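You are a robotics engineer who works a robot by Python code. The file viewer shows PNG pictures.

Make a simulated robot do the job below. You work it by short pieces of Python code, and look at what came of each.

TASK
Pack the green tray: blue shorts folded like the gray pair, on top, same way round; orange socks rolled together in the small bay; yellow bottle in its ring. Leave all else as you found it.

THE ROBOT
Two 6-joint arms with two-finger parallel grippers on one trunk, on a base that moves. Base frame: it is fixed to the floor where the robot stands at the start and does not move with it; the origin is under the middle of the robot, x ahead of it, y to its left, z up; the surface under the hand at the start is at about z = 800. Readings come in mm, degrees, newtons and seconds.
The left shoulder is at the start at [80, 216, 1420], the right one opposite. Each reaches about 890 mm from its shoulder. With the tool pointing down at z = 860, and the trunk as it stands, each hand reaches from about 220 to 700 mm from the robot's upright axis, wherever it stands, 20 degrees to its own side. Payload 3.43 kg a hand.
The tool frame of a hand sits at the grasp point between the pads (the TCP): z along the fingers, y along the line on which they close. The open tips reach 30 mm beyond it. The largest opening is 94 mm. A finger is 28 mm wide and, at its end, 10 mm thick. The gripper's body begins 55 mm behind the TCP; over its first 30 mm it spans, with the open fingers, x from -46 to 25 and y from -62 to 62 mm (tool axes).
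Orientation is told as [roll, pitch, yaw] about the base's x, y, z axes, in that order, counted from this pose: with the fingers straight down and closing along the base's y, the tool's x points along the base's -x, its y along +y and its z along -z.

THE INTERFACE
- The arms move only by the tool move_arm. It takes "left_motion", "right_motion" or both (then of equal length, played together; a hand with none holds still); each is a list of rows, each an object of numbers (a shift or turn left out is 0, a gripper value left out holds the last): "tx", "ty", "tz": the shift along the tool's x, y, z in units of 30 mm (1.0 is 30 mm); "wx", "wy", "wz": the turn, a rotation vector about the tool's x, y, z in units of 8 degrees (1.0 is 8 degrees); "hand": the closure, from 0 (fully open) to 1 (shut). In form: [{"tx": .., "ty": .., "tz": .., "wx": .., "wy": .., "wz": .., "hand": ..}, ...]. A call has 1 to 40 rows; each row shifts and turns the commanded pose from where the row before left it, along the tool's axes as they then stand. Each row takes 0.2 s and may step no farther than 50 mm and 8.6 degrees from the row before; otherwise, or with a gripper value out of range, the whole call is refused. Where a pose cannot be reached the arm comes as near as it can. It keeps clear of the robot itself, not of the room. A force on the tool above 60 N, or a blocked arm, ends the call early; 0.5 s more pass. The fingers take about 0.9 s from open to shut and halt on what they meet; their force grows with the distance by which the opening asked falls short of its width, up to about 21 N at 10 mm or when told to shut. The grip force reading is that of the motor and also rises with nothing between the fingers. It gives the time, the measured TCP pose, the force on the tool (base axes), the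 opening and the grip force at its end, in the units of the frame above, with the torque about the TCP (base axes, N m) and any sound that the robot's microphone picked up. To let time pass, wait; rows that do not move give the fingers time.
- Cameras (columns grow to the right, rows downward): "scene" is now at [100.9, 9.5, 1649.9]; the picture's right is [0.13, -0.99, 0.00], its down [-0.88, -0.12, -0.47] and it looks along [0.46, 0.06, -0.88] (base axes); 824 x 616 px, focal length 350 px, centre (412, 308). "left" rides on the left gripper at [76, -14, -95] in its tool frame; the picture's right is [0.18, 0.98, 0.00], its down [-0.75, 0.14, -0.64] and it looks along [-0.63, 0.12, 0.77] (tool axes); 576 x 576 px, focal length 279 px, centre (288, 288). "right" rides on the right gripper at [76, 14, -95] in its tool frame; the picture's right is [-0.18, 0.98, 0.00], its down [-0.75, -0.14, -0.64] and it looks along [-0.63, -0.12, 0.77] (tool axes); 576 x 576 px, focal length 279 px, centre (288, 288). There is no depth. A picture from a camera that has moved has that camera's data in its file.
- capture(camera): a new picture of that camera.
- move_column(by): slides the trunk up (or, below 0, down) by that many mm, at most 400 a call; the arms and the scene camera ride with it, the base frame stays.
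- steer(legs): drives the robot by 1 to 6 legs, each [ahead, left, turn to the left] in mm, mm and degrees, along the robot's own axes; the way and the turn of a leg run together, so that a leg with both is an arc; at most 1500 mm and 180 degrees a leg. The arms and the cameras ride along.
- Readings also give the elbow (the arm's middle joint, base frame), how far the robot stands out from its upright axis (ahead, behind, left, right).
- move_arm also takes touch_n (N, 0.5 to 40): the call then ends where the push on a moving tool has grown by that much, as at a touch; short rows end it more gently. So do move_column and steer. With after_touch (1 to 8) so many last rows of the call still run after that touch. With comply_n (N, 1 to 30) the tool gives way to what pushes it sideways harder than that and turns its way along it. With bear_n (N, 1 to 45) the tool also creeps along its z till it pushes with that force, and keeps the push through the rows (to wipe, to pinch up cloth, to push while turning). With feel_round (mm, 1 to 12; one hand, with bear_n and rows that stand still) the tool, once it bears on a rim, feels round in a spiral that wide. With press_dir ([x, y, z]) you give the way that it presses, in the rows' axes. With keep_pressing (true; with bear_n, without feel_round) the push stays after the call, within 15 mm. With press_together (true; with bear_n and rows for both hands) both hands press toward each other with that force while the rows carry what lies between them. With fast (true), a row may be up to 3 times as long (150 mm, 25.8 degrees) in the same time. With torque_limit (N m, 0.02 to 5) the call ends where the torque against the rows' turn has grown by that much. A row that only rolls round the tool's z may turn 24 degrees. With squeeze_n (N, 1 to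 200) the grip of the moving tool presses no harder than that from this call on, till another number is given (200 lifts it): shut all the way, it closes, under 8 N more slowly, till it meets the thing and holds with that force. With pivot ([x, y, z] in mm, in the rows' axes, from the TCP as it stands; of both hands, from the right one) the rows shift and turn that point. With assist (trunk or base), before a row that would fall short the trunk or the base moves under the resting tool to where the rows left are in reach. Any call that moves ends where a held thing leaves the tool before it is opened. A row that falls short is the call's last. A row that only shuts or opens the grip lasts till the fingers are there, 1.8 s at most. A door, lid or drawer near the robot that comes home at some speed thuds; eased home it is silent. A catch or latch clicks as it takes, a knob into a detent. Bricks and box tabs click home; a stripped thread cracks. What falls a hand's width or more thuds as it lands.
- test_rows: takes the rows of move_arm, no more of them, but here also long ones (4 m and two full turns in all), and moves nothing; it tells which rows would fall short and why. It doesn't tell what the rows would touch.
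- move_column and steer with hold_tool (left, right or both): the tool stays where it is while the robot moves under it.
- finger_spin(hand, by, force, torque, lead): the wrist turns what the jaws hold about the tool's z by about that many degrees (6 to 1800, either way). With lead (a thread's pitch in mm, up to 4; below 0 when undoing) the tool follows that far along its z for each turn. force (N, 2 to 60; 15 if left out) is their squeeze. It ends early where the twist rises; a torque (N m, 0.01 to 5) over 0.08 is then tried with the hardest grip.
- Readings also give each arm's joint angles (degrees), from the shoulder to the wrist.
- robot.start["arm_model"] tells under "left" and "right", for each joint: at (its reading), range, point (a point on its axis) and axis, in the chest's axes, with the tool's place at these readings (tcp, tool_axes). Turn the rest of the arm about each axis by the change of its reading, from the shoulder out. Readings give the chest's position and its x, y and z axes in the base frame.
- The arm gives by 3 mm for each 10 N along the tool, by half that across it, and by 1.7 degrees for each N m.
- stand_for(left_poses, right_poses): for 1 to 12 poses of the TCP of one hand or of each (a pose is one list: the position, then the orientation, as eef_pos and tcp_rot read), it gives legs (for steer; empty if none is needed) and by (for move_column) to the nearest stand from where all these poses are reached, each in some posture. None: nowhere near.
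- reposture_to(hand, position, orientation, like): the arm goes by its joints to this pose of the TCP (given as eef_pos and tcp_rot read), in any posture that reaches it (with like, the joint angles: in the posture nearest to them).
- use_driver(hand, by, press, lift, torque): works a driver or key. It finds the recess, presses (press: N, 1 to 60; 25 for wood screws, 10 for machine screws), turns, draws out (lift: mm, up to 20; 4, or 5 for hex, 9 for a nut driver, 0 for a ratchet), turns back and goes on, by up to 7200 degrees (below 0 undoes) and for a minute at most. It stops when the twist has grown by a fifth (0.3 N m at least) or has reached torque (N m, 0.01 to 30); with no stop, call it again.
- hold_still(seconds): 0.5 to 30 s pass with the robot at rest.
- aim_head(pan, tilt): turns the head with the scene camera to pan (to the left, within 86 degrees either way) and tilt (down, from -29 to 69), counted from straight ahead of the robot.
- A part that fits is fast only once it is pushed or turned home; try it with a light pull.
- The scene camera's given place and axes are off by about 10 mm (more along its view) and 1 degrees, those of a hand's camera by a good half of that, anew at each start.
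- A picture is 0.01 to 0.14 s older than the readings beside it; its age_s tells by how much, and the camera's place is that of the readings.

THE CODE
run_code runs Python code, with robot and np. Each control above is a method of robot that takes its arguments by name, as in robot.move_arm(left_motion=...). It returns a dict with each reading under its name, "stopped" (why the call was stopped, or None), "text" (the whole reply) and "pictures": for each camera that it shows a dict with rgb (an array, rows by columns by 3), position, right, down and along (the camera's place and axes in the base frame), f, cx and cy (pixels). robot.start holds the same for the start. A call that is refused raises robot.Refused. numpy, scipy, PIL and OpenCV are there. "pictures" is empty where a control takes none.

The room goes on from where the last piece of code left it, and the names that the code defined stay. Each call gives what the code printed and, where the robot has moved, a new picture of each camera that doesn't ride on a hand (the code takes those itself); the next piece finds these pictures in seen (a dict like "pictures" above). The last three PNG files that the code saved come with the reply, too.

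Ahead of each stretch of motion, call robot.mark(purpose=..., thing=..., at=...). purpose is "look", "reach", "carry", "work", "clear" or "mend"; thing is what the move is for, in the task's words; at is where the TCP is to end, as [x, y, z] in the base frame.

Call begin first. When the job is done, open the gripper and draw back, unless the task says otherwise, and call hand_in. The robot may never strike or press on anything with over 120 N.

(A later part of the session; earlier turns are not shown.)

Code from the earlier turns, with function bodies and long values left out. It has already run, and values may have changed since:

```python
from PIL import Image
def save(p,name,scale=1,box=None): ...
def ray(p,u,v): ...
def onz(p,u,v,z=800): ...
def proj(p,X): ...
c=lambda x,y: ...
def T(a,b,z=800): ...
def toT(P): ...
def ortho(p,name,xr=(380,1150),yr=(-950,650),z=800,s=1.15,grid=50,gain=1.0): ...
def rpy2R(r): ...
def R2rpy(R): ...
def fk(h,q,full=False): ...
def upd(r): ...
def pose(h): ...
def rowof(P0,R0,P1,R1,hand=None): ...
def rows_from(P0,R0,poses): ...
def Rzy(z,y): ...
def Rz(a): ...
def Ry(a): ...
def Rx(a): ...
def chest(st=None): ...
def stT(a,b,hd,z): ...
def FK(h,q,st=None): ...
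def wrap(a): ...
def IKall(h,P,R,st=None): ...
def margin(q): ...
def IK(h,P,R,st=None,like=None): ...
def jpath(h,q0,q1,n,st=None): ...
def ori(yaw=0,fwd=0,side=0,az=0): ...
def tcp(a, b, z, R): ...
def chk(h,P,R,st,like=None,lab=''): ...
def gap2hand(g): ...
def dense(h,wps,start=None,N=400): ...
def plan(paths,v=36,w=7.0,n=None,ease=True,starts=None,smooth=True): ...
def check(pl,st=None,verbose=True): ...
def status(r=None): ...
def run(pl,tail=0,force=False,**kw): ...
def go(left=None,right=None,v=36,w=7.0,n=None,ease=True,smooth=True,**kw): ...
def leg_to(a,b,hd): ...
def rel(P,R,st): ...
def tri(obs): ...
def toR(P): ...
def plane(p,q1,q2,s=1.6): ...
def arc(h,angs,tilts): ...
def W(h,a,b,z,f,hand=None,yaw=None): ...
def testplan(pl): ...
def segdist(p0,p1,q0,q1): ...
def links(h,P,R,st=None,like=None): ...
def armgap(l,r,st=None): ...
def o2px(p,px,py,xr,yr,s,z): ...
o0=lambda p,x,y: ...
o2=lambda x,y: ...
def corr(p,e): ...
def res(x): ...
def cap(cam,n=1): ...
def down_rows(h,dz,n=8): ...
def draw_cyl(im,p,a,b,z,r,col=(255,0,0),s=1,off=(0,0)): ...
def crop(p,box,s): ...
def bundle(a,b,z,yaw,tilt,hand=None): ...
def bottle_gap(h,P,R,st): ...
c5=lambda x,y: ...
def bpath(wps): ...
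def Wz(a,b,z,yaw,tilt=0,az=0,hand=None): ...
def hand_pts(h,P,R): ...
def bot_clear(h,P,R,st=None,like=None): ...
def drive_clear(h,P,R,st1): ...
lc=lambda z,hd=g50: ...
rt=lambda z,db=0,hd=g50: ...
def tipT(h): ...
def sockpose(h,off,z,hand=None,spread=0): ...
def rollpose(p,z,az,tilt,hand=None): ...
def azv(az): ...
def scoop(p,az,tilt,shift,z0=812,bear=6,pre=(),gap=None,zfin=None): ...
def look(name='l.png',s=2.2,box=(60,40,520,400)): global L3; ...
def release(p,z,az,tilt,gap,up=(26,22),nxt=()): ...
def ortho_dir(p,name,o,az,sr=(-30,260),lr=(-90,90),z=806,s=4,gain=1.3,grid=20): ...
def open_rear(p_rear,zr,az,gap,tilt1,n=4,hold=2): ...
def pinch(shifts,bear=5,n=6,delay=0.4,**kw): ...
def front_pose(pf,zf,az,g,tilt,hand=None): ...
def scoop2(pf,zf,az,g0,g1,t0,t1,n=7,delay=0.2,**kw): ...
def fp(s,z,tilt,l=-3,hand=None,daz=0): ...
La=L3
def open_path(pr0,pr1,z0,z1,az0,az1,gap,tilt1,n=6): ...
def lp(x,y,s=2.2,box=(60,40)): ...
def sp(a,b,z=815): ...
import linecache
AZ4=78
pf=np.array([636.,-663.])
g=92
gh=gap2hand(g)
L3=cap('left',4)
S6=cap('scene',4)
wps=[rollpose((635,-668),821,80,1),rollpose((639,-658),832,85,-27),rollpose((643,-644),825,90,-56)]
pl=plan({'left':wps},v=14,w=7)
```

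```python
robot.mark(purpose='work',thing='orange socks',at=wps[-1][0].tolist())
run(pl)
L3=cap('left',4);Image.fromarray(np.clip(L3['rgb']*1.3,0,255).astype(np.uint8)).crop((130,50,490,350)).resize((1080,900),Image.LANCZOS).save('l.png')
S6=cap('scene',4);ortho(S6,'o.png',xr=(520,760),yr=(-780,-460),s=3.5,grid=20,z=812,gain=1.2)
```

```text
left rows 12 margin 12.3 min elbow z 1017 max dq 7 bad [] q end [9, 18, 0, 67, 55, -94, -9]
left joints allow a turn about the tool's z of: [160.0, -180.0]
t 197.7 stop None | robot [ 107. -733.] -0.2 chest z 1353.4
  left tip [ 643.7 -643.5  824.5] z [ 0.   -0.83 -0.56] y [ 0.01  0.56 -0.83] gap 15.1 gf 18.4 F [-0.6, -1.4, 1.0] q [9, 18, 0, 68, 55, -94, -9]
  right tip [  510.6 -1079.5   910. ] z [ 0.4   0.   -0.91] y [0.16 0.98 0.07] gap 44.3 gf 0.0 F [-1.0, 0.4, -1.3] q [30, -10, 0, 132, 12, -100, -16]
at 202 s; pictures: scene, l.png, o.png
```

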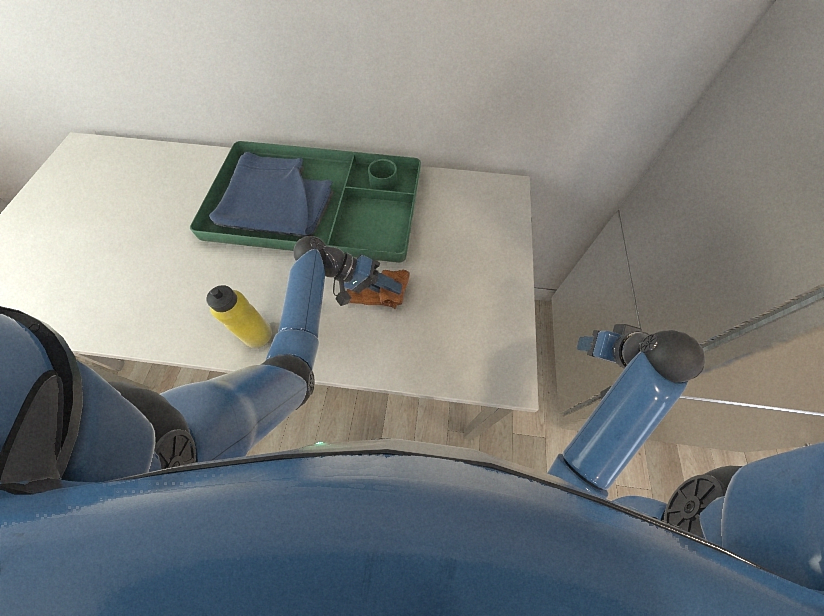

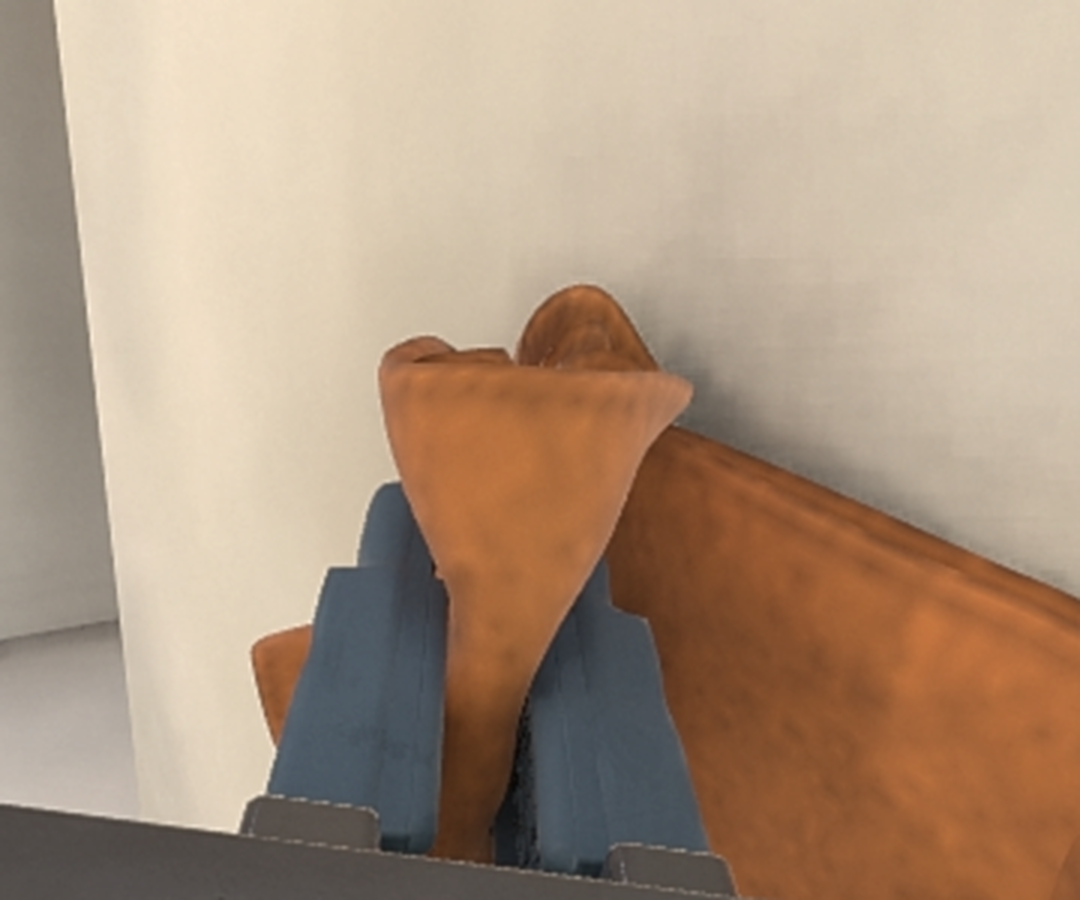

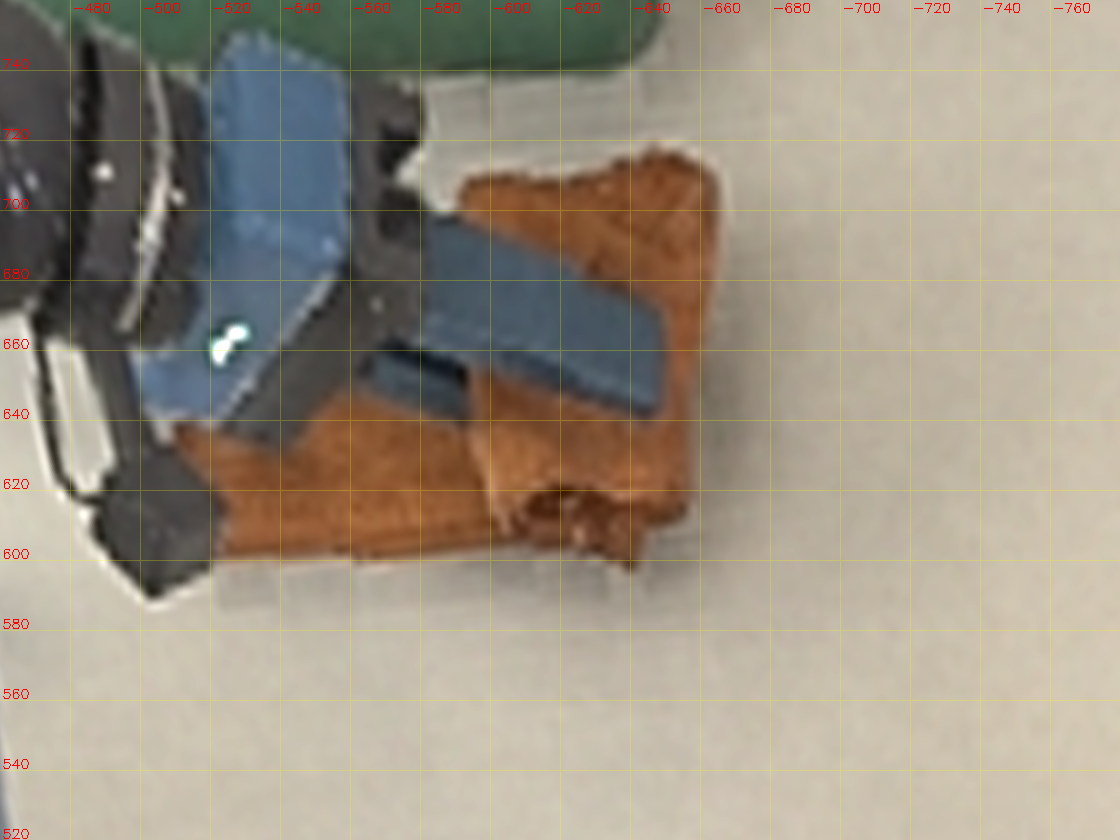

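```python
pics={k:v for k,v in globals().items() if isinstance(v,dict) and 'rgb' in v}
for k,v in pics.items(): print(k,v['rgb'].shape,np.round(toT(np.array(v['position']))))
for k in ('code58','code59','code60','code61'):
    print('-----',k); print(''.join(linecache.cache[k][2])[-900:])
```

```text
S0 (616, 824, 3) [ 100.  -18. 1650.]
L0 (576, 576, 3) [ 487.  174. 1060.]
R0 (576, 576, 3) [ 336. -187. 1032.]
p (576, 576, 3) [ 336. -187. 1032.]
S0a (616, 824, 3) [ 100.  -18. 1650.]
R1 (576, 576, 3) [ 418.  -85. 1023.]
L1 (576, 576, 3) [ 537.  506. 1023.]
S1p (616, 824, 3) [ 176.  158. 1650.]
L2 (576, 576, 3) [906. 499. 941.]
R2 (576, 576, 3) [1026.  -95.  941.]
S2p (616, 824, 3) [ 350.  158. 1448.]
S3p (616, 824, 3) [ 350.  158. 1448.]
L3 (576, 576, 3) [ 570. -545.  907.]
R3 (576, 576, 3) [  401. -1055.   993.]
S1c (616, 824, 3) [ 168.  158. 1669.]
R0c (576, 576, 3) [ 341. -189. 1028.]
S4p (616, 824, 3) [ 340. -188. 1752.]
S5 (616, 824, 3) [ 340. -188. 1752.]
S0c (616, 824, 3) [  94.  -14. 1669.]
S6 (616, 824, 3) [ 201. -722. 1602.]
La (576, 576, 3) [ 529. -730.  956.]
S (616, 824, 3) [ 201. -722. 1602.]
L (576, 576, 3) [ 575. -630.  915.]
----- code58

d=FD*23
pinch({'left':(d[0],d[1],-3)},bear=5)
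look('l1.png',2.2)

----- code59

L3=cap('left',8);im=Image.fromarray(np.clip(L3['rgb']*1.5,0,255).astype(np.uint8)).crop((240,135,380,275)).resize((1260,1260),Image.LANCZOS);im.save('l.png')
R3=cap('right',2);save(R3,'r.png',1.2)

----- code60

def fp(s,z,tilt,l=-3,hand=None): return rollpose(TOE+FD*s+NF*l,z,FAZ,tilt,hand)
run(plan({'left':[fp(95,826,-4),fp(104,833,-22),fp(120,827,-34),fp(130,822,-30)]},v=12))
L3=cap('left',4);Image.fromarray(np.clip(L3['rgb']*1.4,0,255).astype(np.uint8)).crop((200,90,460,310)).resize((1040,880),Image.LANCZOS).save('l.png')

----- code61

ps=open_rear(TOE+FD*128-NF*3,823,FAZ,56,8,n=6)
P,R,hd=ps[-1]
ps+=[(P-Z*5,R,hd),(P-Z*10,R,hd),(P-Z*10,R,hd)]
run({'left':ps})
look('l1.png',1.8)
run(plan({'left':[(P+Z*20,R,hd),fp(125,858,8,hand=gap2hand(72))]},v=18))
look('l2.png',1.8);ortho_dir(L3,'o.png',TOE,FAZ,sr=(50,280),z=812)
at 202 s; pictures: none, as the robot has not moved
```

```python
ortho(La,'o1.png',xr=(480,760),yr=(-880,-500),s=3,grid=20,z=808,gain=1.2)
R3=cap('right',4); c=proj(R3,T(640,-630,825)); print(c)
save(R3,'r.png',6,(int(c[0])-80,max(0,int(c[1])-70),int(c[0])+80,int(c[1])+70))
S6=cap('scene',8); c=proj(S6,T(640,-600,825))
Image.fromarray(np.clip(S6['rgb']*1.3,0,255).astype(np.uint8)).crop((int(c[0])-50,int(c[1])-35,int(c[0])+40,int(c[1])+35)).resize((1080,840),Image.LANCZOS).save('s.png')
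```

```text
[960.65533423  35.43219634]
at 211 s; pictures: o1.png, r.png, s.png
```

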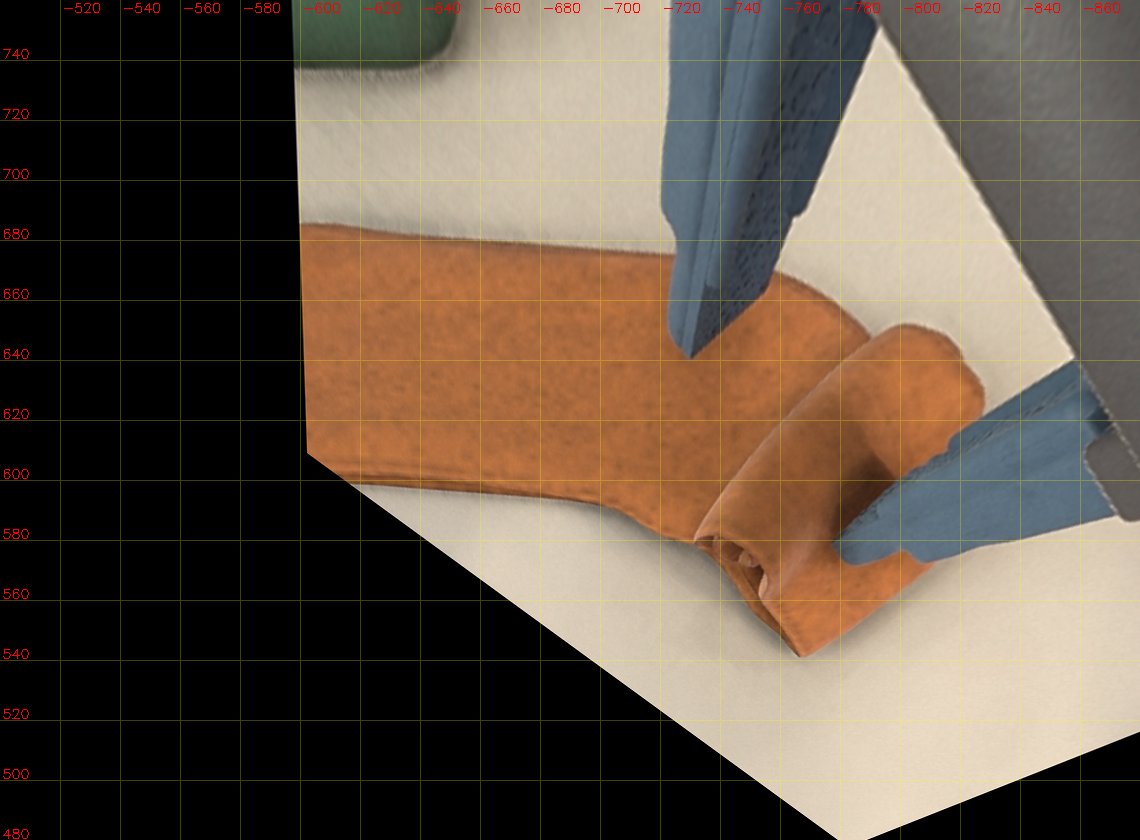

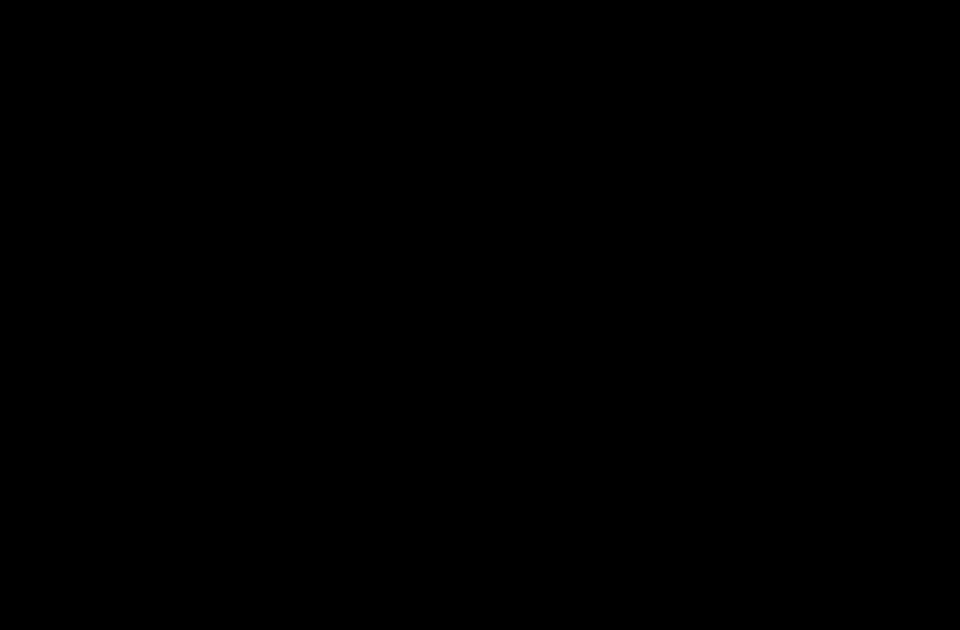

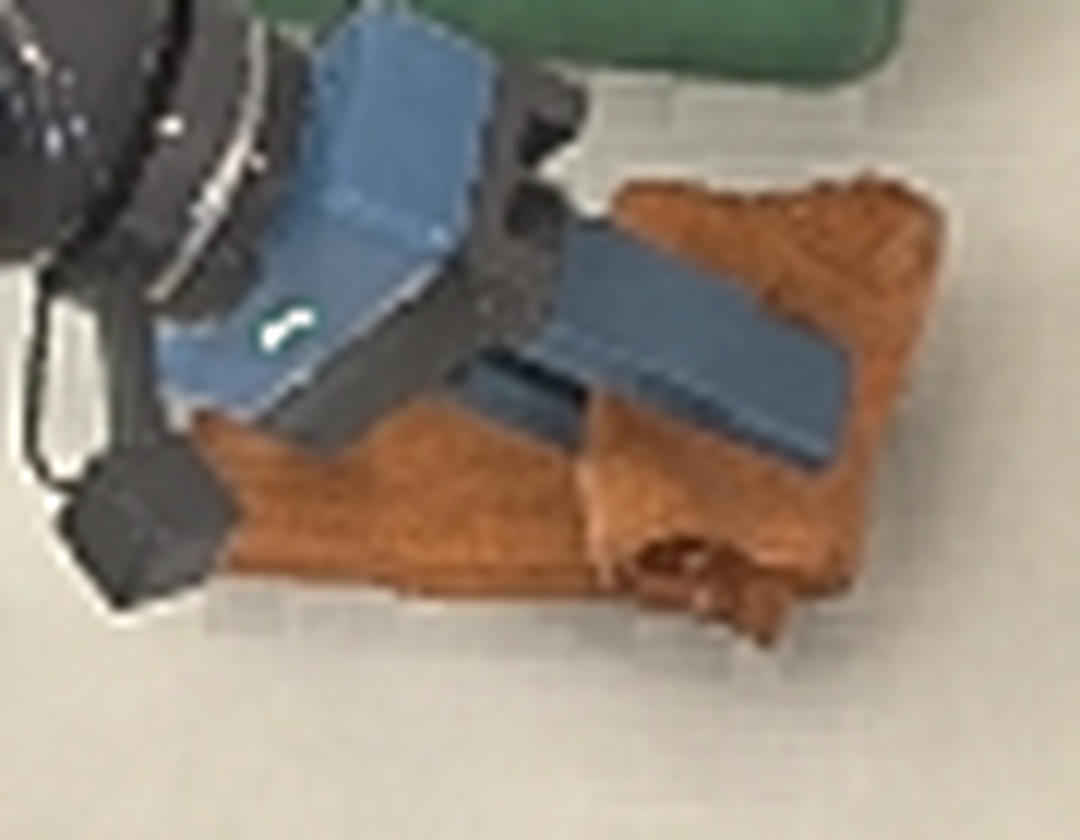

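```python
pf=np.array([643.5,-639.3]); ps=[]
for i,g in enumerate((15,22,30,38,44,44,44)):
    gn=(22,30,38,44,44,44,44)[i]
    w=front_pose(pf,818.3-2*min(1,i/3),90,g,-56); ps.append((w[0],w[1],gap2hand(gn)))
run({'left':ps})
L3=cap('left',2);Image.fromarray(np.clip(L3['rgb']*1.3,0,255).astype(np.uint8)).crop((130,50,490,350)).resize((1080,900),Image.LANCZOS).save('l.png')
S6=cap('scene',3); c=proj(S6,T(640,-600,825))
Image.fromarray(np.clip(S6['rgb']*1.3,0,255).astype(np.uint8)).crop((int(c[0])-50,int(c[1])-35,int(c[0])+40,int(c[1])+35)).resize((1080,840),Image.LANCZOS).save('s.png')
```

```text
left rows 7 margin 20.3 min elbow z 1019 max dq 1 bad [] q end [8, 17, 0, 70, 56, -95, -7]
left joints allow a turn about the tool's z of: [160.0, -170.0]
t 213.5 stop None | robot [ 107. -733.] -0.2 chest z 1353.4
  left tip [ 643.  -652.1  834.3] z [ 0.   -0.83 -0.56] y [-0.    0.56 -0.83] gap 44.0 gf 0.1 F [-0.8, -0.6, -1.8] q [8, 17, 0, 70, 56, -95, -6]
  right tip [  510.6 -1079.5   910. ] z [ 0.4   0.   -0.91] y [0.16 0.98 0.07] gap 44.3 gf 0.1 F [-0.9, 0.4, -1.4] q [30, -10, 0, 132, 12, -100, -16]
at 214 s; pictures: scene, l.png, s.png
```

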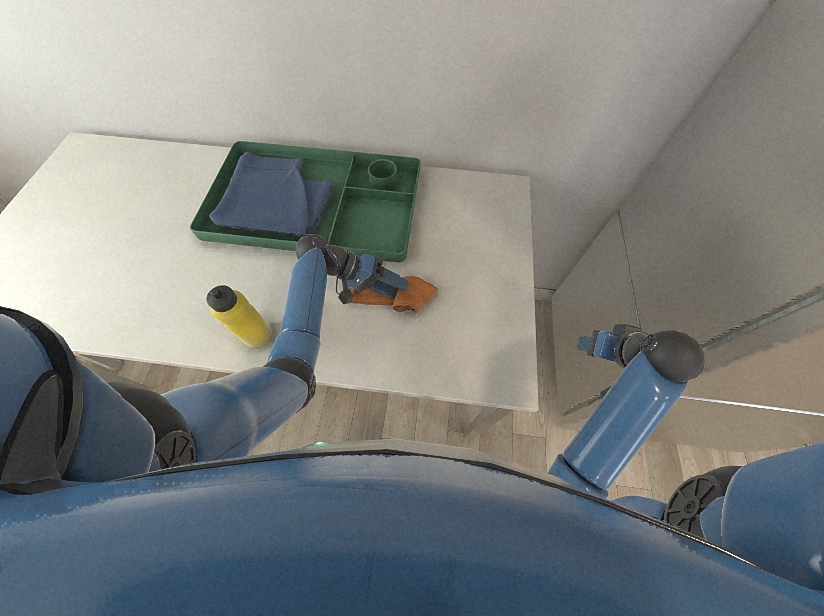

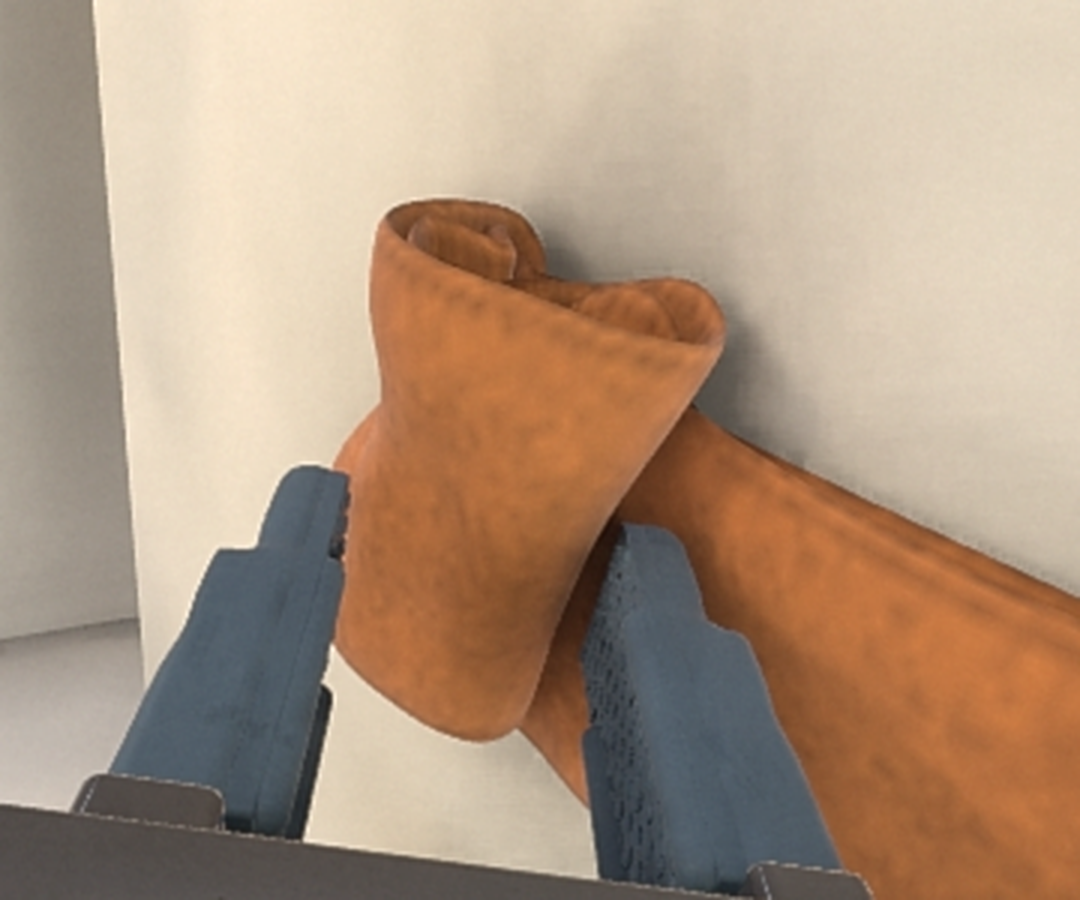

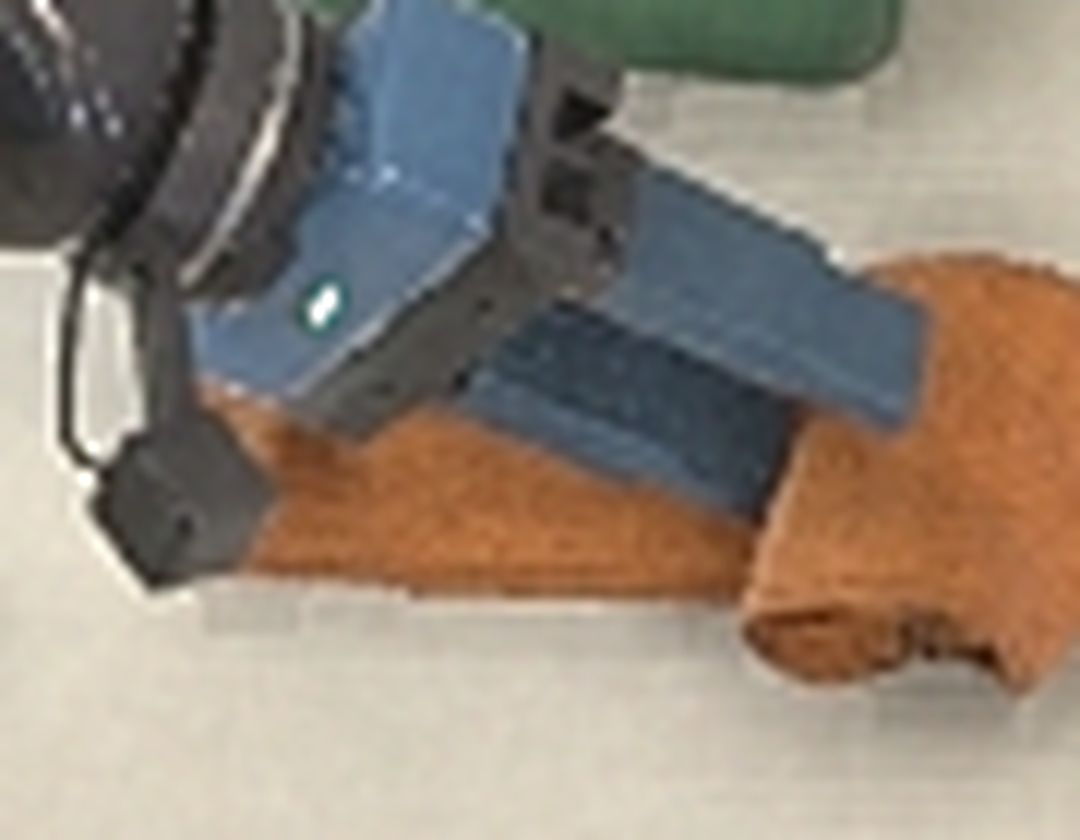

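```python
S6=cap('scene',6);ortho(S6,'o.png',xr=(540,720),yr=(-790,-480),s=4,grid=20,z=820,gain=1.2)
L3=cap('left',4); ortho(L3,'o1.png',xr=(540,720),yr=(-790,-560),s=4,grid=20,z=825,gain=1.2)
```

```text
at 214 s; pictures: o.png, o1.png
```

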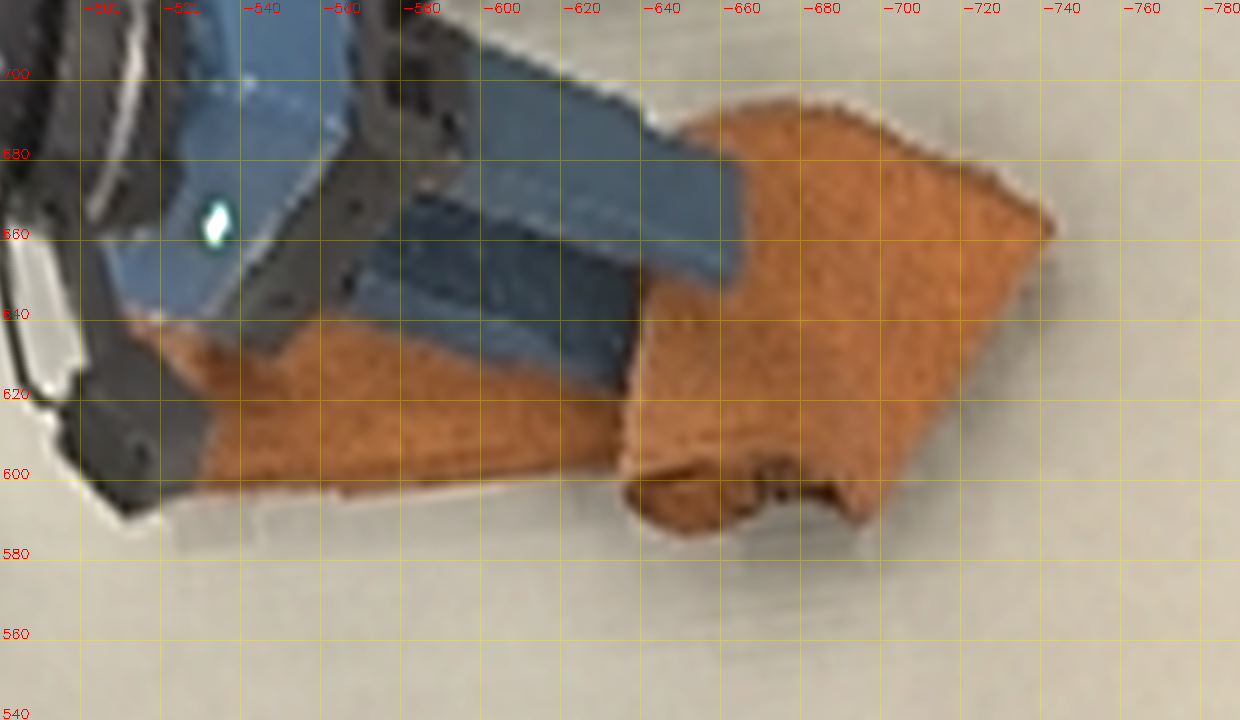

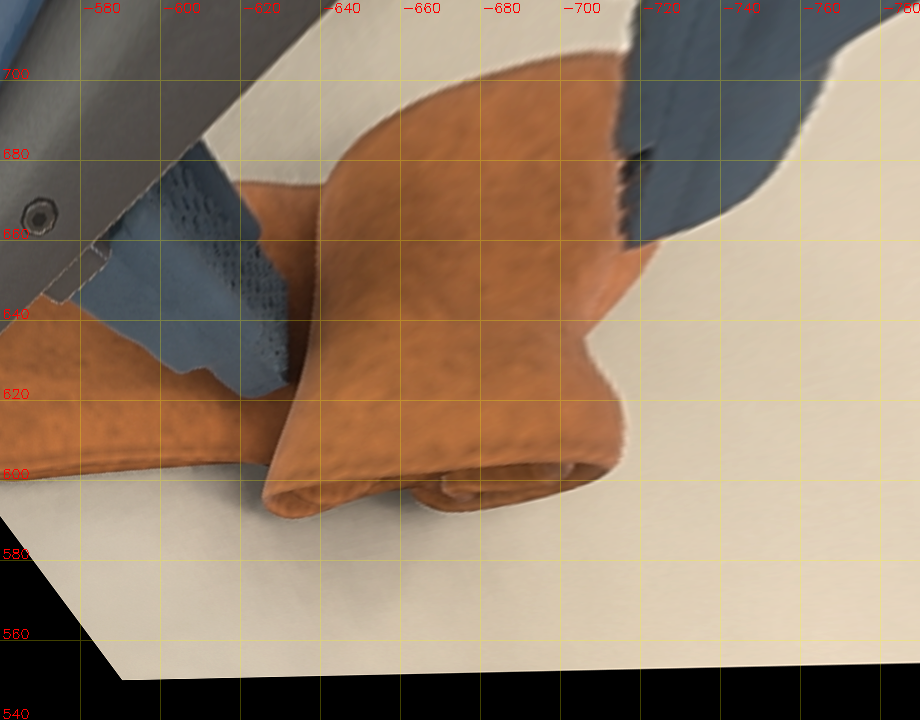

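```python
AZ5=68; pf=np.array([631.5,-680.5]); g=52; gh=gap2hand(g)
robot.mark(purpose='work',thing='orange socks',at=front_pose(pf,812,AZ5,10,33)[0].tolist())
wps=[front_pose(np.array([643,-629.]),828,88,46,-36,gap2hand(48)),front_pose(np.array([640,-640.]),851,80,50,-10,gh),front_pose(pf+np.array([0,1.]),850,AZ5,g,11,gh),front_pose(pf,813.5,AZ5,g,12,gh)]
run(plan({'left':wps},v=18,w=8))
look('l1.png',2.0)
```

```text
left rows 13 margin 7.4 min elbow z 1017 max dq 8 bad [] q end [-29, 20, 0, 80, -12, -100, 5]
left joints allow a turn about the tool's z of: [170.0, -160.0]
t 216.9 stop None | robot [ 107. -733.] -0.2 chest z 1353.4
  left tip [ 621.6 -704.1  808.5] z [ 0.08  0.2  -0.98] y [0.37 0.91 0.21] gap 53.1 gf 0.2 F [-0.1, -1.3, 2.9] q [-29, 20, 0, 80, -12, -100, 5]
  right tip [  510.4 -1079.8   910.1] z [ 0.41  0.   -0.91] y [0.16 0.98 0.07] gap 44.3 gf 0.0 F [-1.0, 0.5, -1.3] q [30, -10, 0, 132, 12, -100, -16]
at 217 s; pictures: scene, l1.png
```

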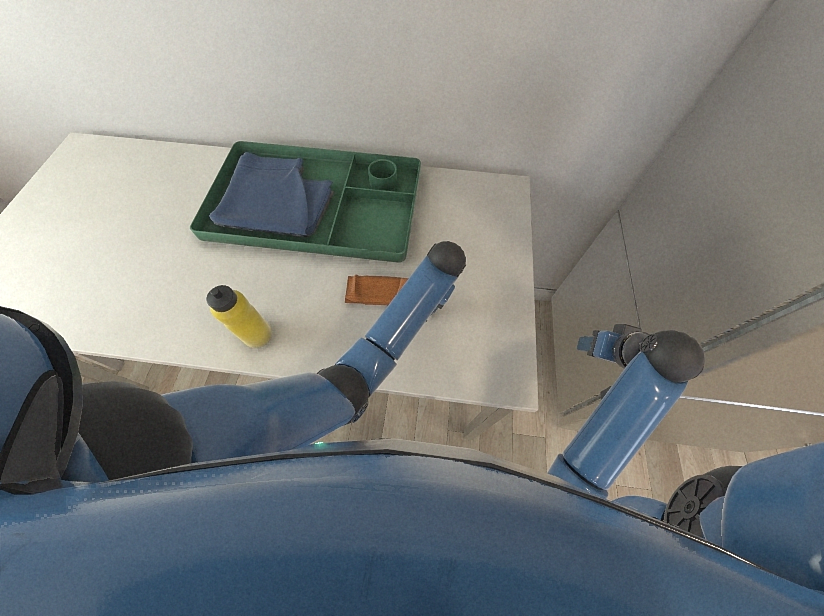

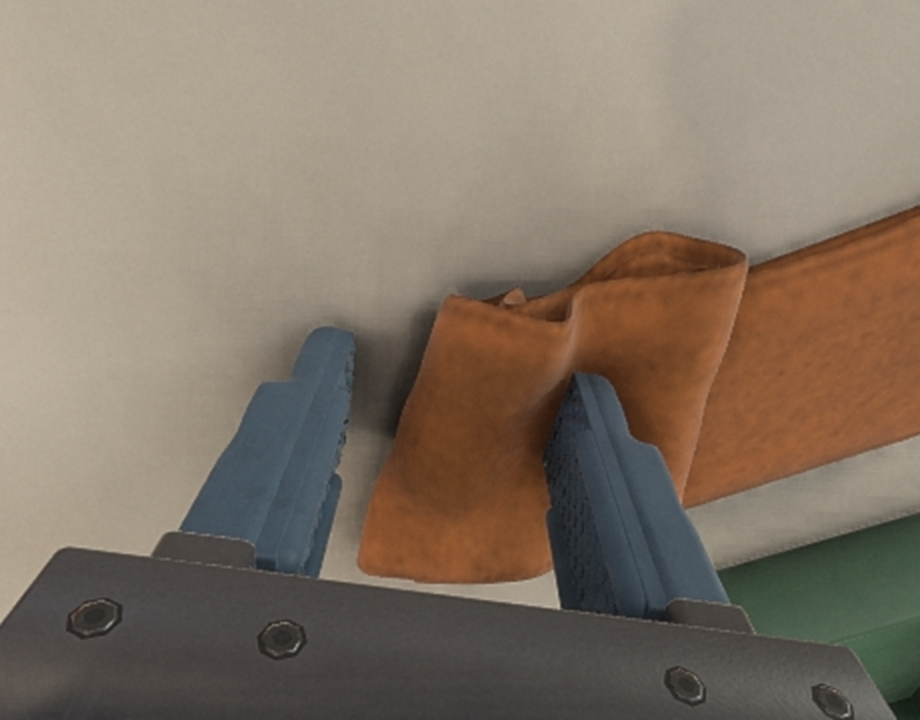

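```python
def spatula(pf,az,g0,g1,t0,t1,n=8,delay=0.2,zc=800.0):
    ps=[]
    for i in range(n+1):
        u=float(np.clip((i+1-delay)/n,0,1)); g=g0+(g1-g0)*u; gh=g0+(g1-g0)*(i+1)/n if i<n else 0
        t=t0+(t1-t0)*u**1.3; zf=zc+(g+10)*np.sin(np.radians(t))
        w=front_pose(pf,zf,az,g,t); ps.append((w[0],w[1],gap2hand(max(gh,0)))); print(round(g),round(t),round(zf,1),end=' | ')
    ps+=[ps[-1]]*2
    return ps
ps=spatula(pf,AZ5,52,9,12,34)
run({'left':ps})
L3=cap('left',2);Image.fromarray(np.clip(L3['rgb']*1.3,0,255).astype(np.uint8)).crop((130,50,490,350)).resize((1080,900),Image.LANCZOS).save('l.png')
```

```text
48 13 813.1 | 42 15 813.7 | 37 18 814.2 | 32 20 814.5 | 26 23 814.3 | 21 26 813.7 | 15 30 812.7 | 10 33 811.0 | 9 34 810.6 | left rows 11 margin 14.7 min elbow z 1025 max dq 3 bad [] q end [-36, 22, 0, 70, -33, -99, 11]
left joints allow a turn about the tool's z of: [180.0, -160.0]
t 219.4 stop None | robot [ 107. -733.] -0.2 chest z 1353.4
  left tip [ 630.5 -684.8  809.1] z [ 0.21  0.52 -0.83] y [0.31 0.77 0.56] gap 9.1 gf 21.5 F [-1.1, -1.3, 4.8] q [-36, 22, 0, 70, -33, -100, 11]
  right tip [  510.3 -1079.8   910.1] z [ 0.41  0.   -0.91] y [0.16 0.98 0.07] gap 44.3 gf 0.0 F [-1.4, 0.6, -1.1] q [30, -10, 0, 132, 12, -100, -16]
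at 219 s; pictures: scene, l.png
```

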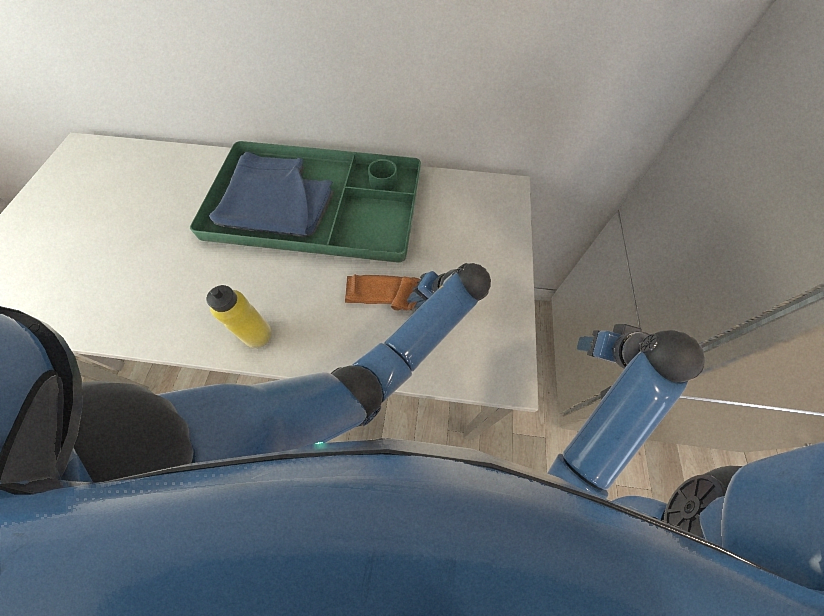

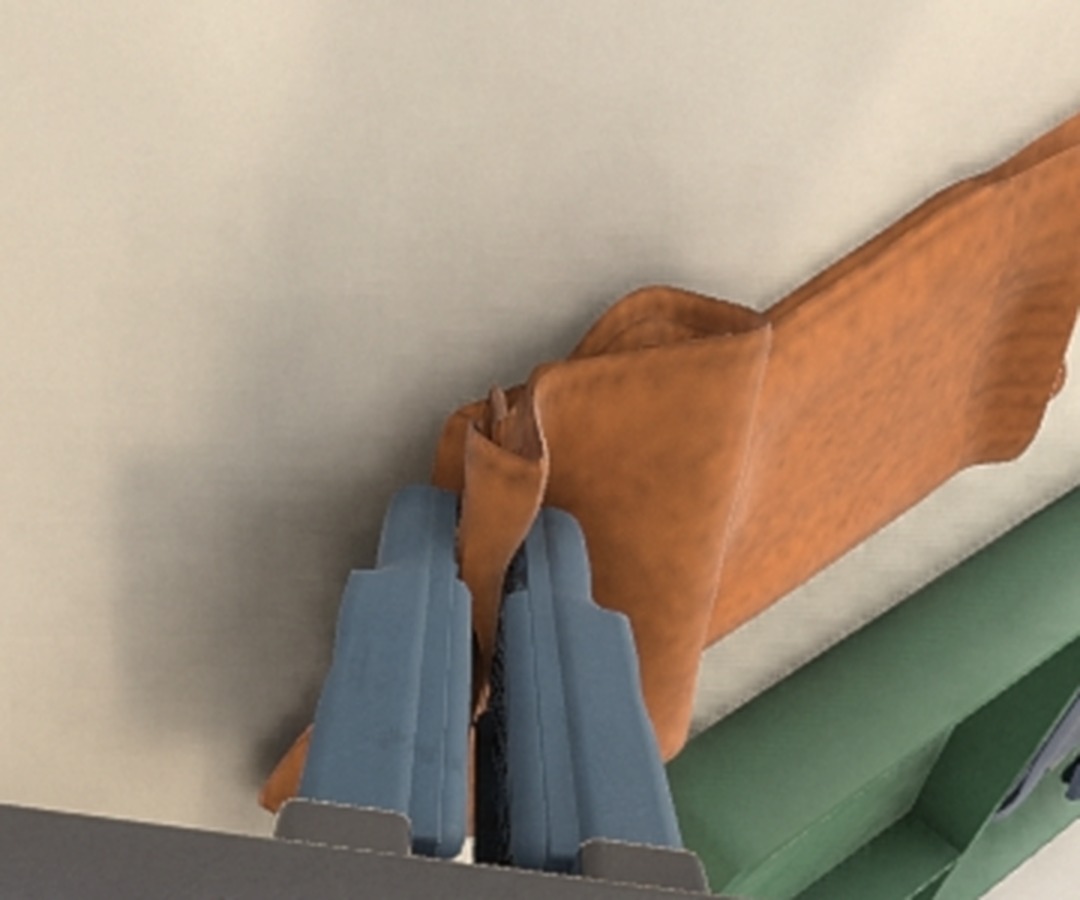

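```python
wps=[rollpose((632,-682),830,72,18),rollpose((635,-662),851,83,-8),rollpose((637,-634),847,94,-32),rollpose((637,-612),826,100,-48)]
pl=plan({'left':wps},v=16,w=8)
print(check(pl),[bot_clear('left',P,R) for P,R,_ in pl['left']])
```

```text
left rows 13 margin 8.2 min elbow z 1005 max dq 8 bad [] q end [11, 11, 0, 81, 48, -92, 2]
True [249, 240, 230, 219, 208, 197, 180, 160, 137, 113, 89, 71, 62]
at 219 s; pictures: none, as the robot has not moved
```

```python
robot.mark(purpose='work',thing='orange socks',at=wps[-1][0].tolist())
run(pl)
L3=cap('left',2);Image.fromarray(np.clip(L3['rgb']*1.3,0,255).astype(np.uint8)).crop((130,50,490,350)).resize((1080,900),Image.LANCZOS).save('l.png')
S6=cap('scene',3);ortho(S6,'o.png',xr=(540,720),yr=(-740,-440),s=4,grid=20,z=820,gain=1.2)
```

```text
left rows 13 margin 8.2 min elbow z 1005 max dq 8 bad [] q end [11, 11, 0, 81, 48, -92, 2]
left joints allow a turn about the tool's z of: [170.0, -170.0]
t 222.3 stop None | robot [ 107. -733.] -0.2 chest z 1353.4
  left tip [ 637.4 -610.4  825.1] z [ 0.13 -0.73 -0.67] y [-0.12  0.66 -0.74] gap 8.2 gf 20.8 F [-0.1, -0.9, 0.0] q [11, 11, 0, 81, 48, -92, 1]
  right tip [  510.7 -1079.5   910.1] z [ 0.41  0.   -0.91] y [0.16 0.98 0.07] gap 44.3 gf 0.0 F [-1.4, 0.6, -1.1] q [30, -10, 0, 132, 12, -100, -16]
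at 223 s; pictures: scene, l.png, o.png
```

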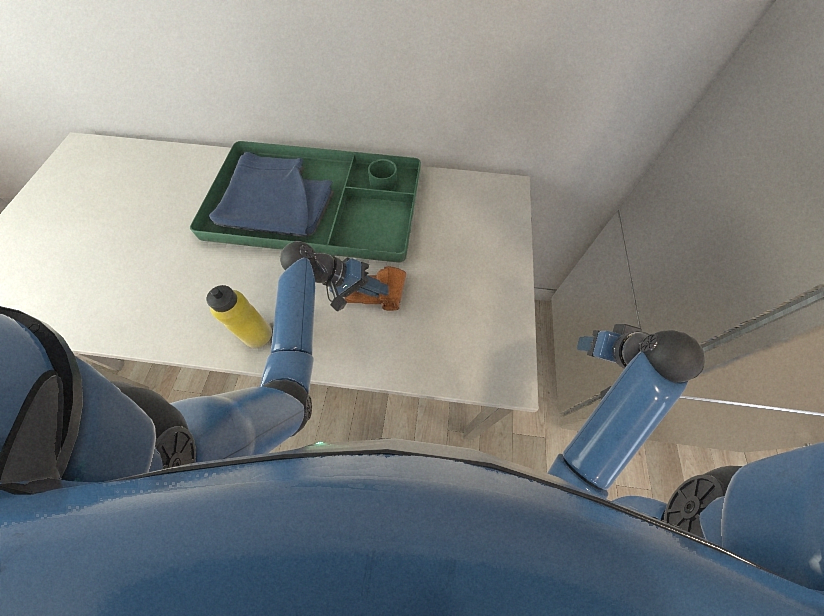

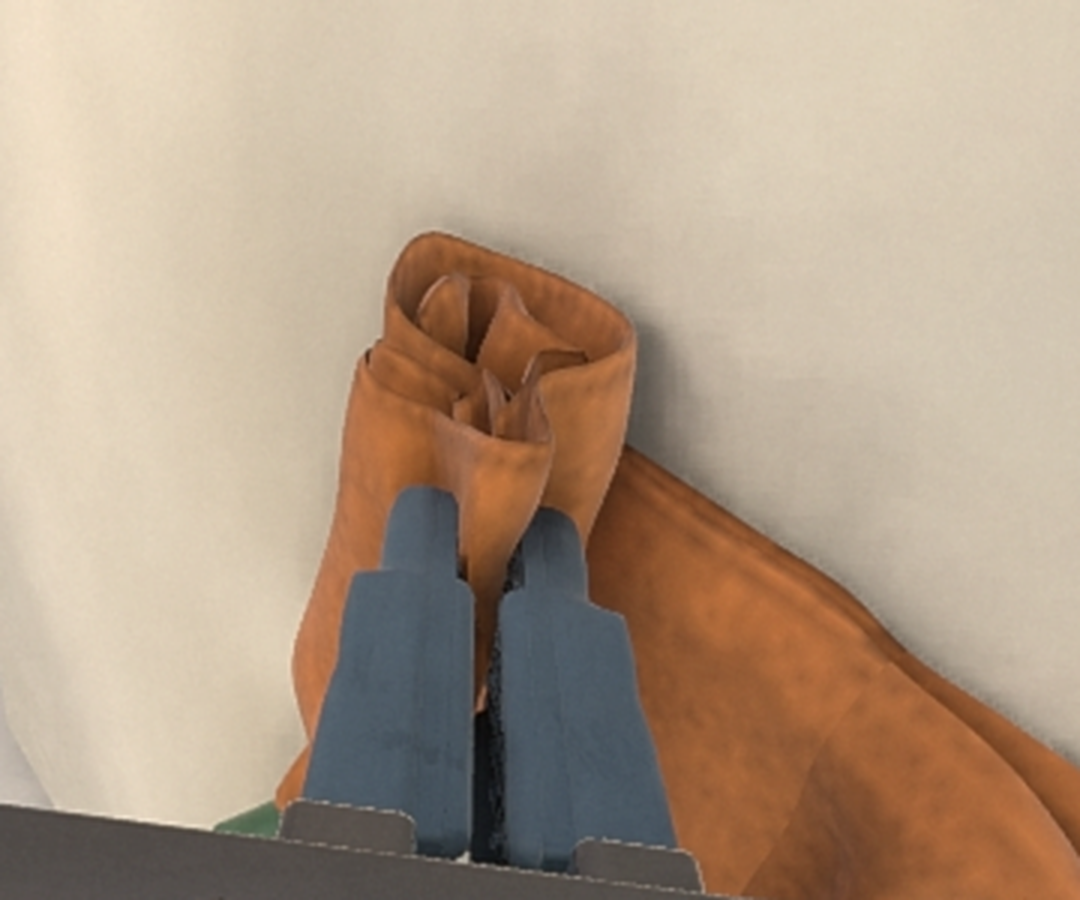

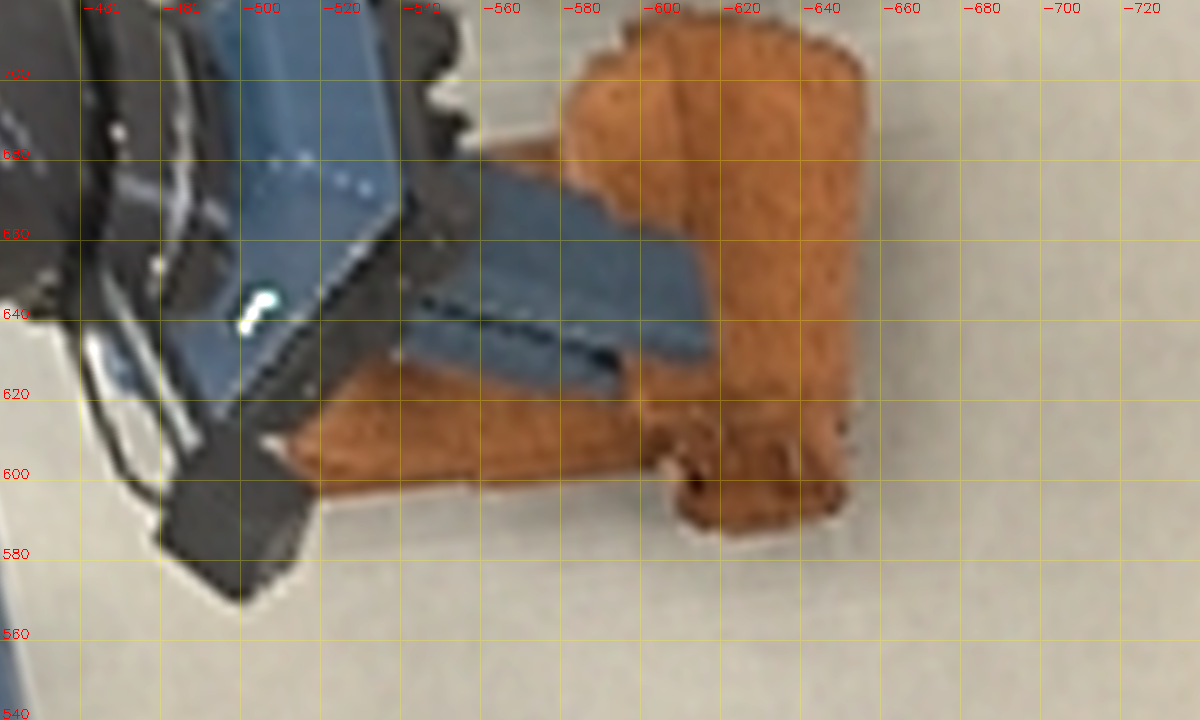

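```python
for b_,t_,az_ in ((-584,-48,96),(-584,-40,96),(-584,-40,90),(-560,-35,90),(-540,-30,90),(-520,-25,90),(-500,-20,90)):
    w=rollpose((637,b_),823,az_,t_); print(b_,t_,az_,bot_clear('left',w[0],w[1]))
```

```text
-584 -48 96 42
-584 -40 96 60
-584 -40 90 62
-560 -35 90 57
-540 -30 90 56
-520 -25 90 57
-500 -20 90 57
at 223 s; pictures: none, as the robot has not moved
```

```python
wps=[rollpose((637,-596),826,97,-44),rollpose((637,-582),821,95,-40)]
robot.mark(purpose='work',thing='orange socks',at=wps[-1][0].tolist())
run(plan({'left':wps},v=12,w=8))
L3=cap('left',2);Image.fromarray(np.clip(L3['rgb']*1.3,0,255).astype(np.uint8)).crop((130,50,490,350)).resize((1080,900),Image.LANCZOS).save('l.png')
S6=cap('scene',3);ortho(S6,'o.png',xr=(540,740),yr=(-720,-420),s=4,grid=20,z=820,gain=1.2)
```

```text
left rows 4 margin 17.3 min elbow z 1006 max dq 3 bad [] q end [12, 14, 0, 81, 40, -98, -2]
left joints allow a turn about the tool's z of: [170.0, -170.0]
t 223.8 stop None | robot [ 107. -733.] -0.2 chest z 1353.4
  left tip [ 637.3 -583.1  821. ] z [ 0.05 -0.64 -0.77] y [-0.07  0.76 -0.64] gap 8.3 gf 21.0 F [0.1, 0.9, 1.2] q [11, 14, 0, 80, 40, -98, -2]
  right tip [  510.5 -1079.7   910.1] z [ 0.41  0.   -0.91] y [0.16 0.98 0.07] gap 44.3 gf 0.0 F [-1.4, 0.6, -1.2] q [30, -10, 0, 132, 12, -100, -16]
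at 225 s; pictures: scene, l.png, o.png
```

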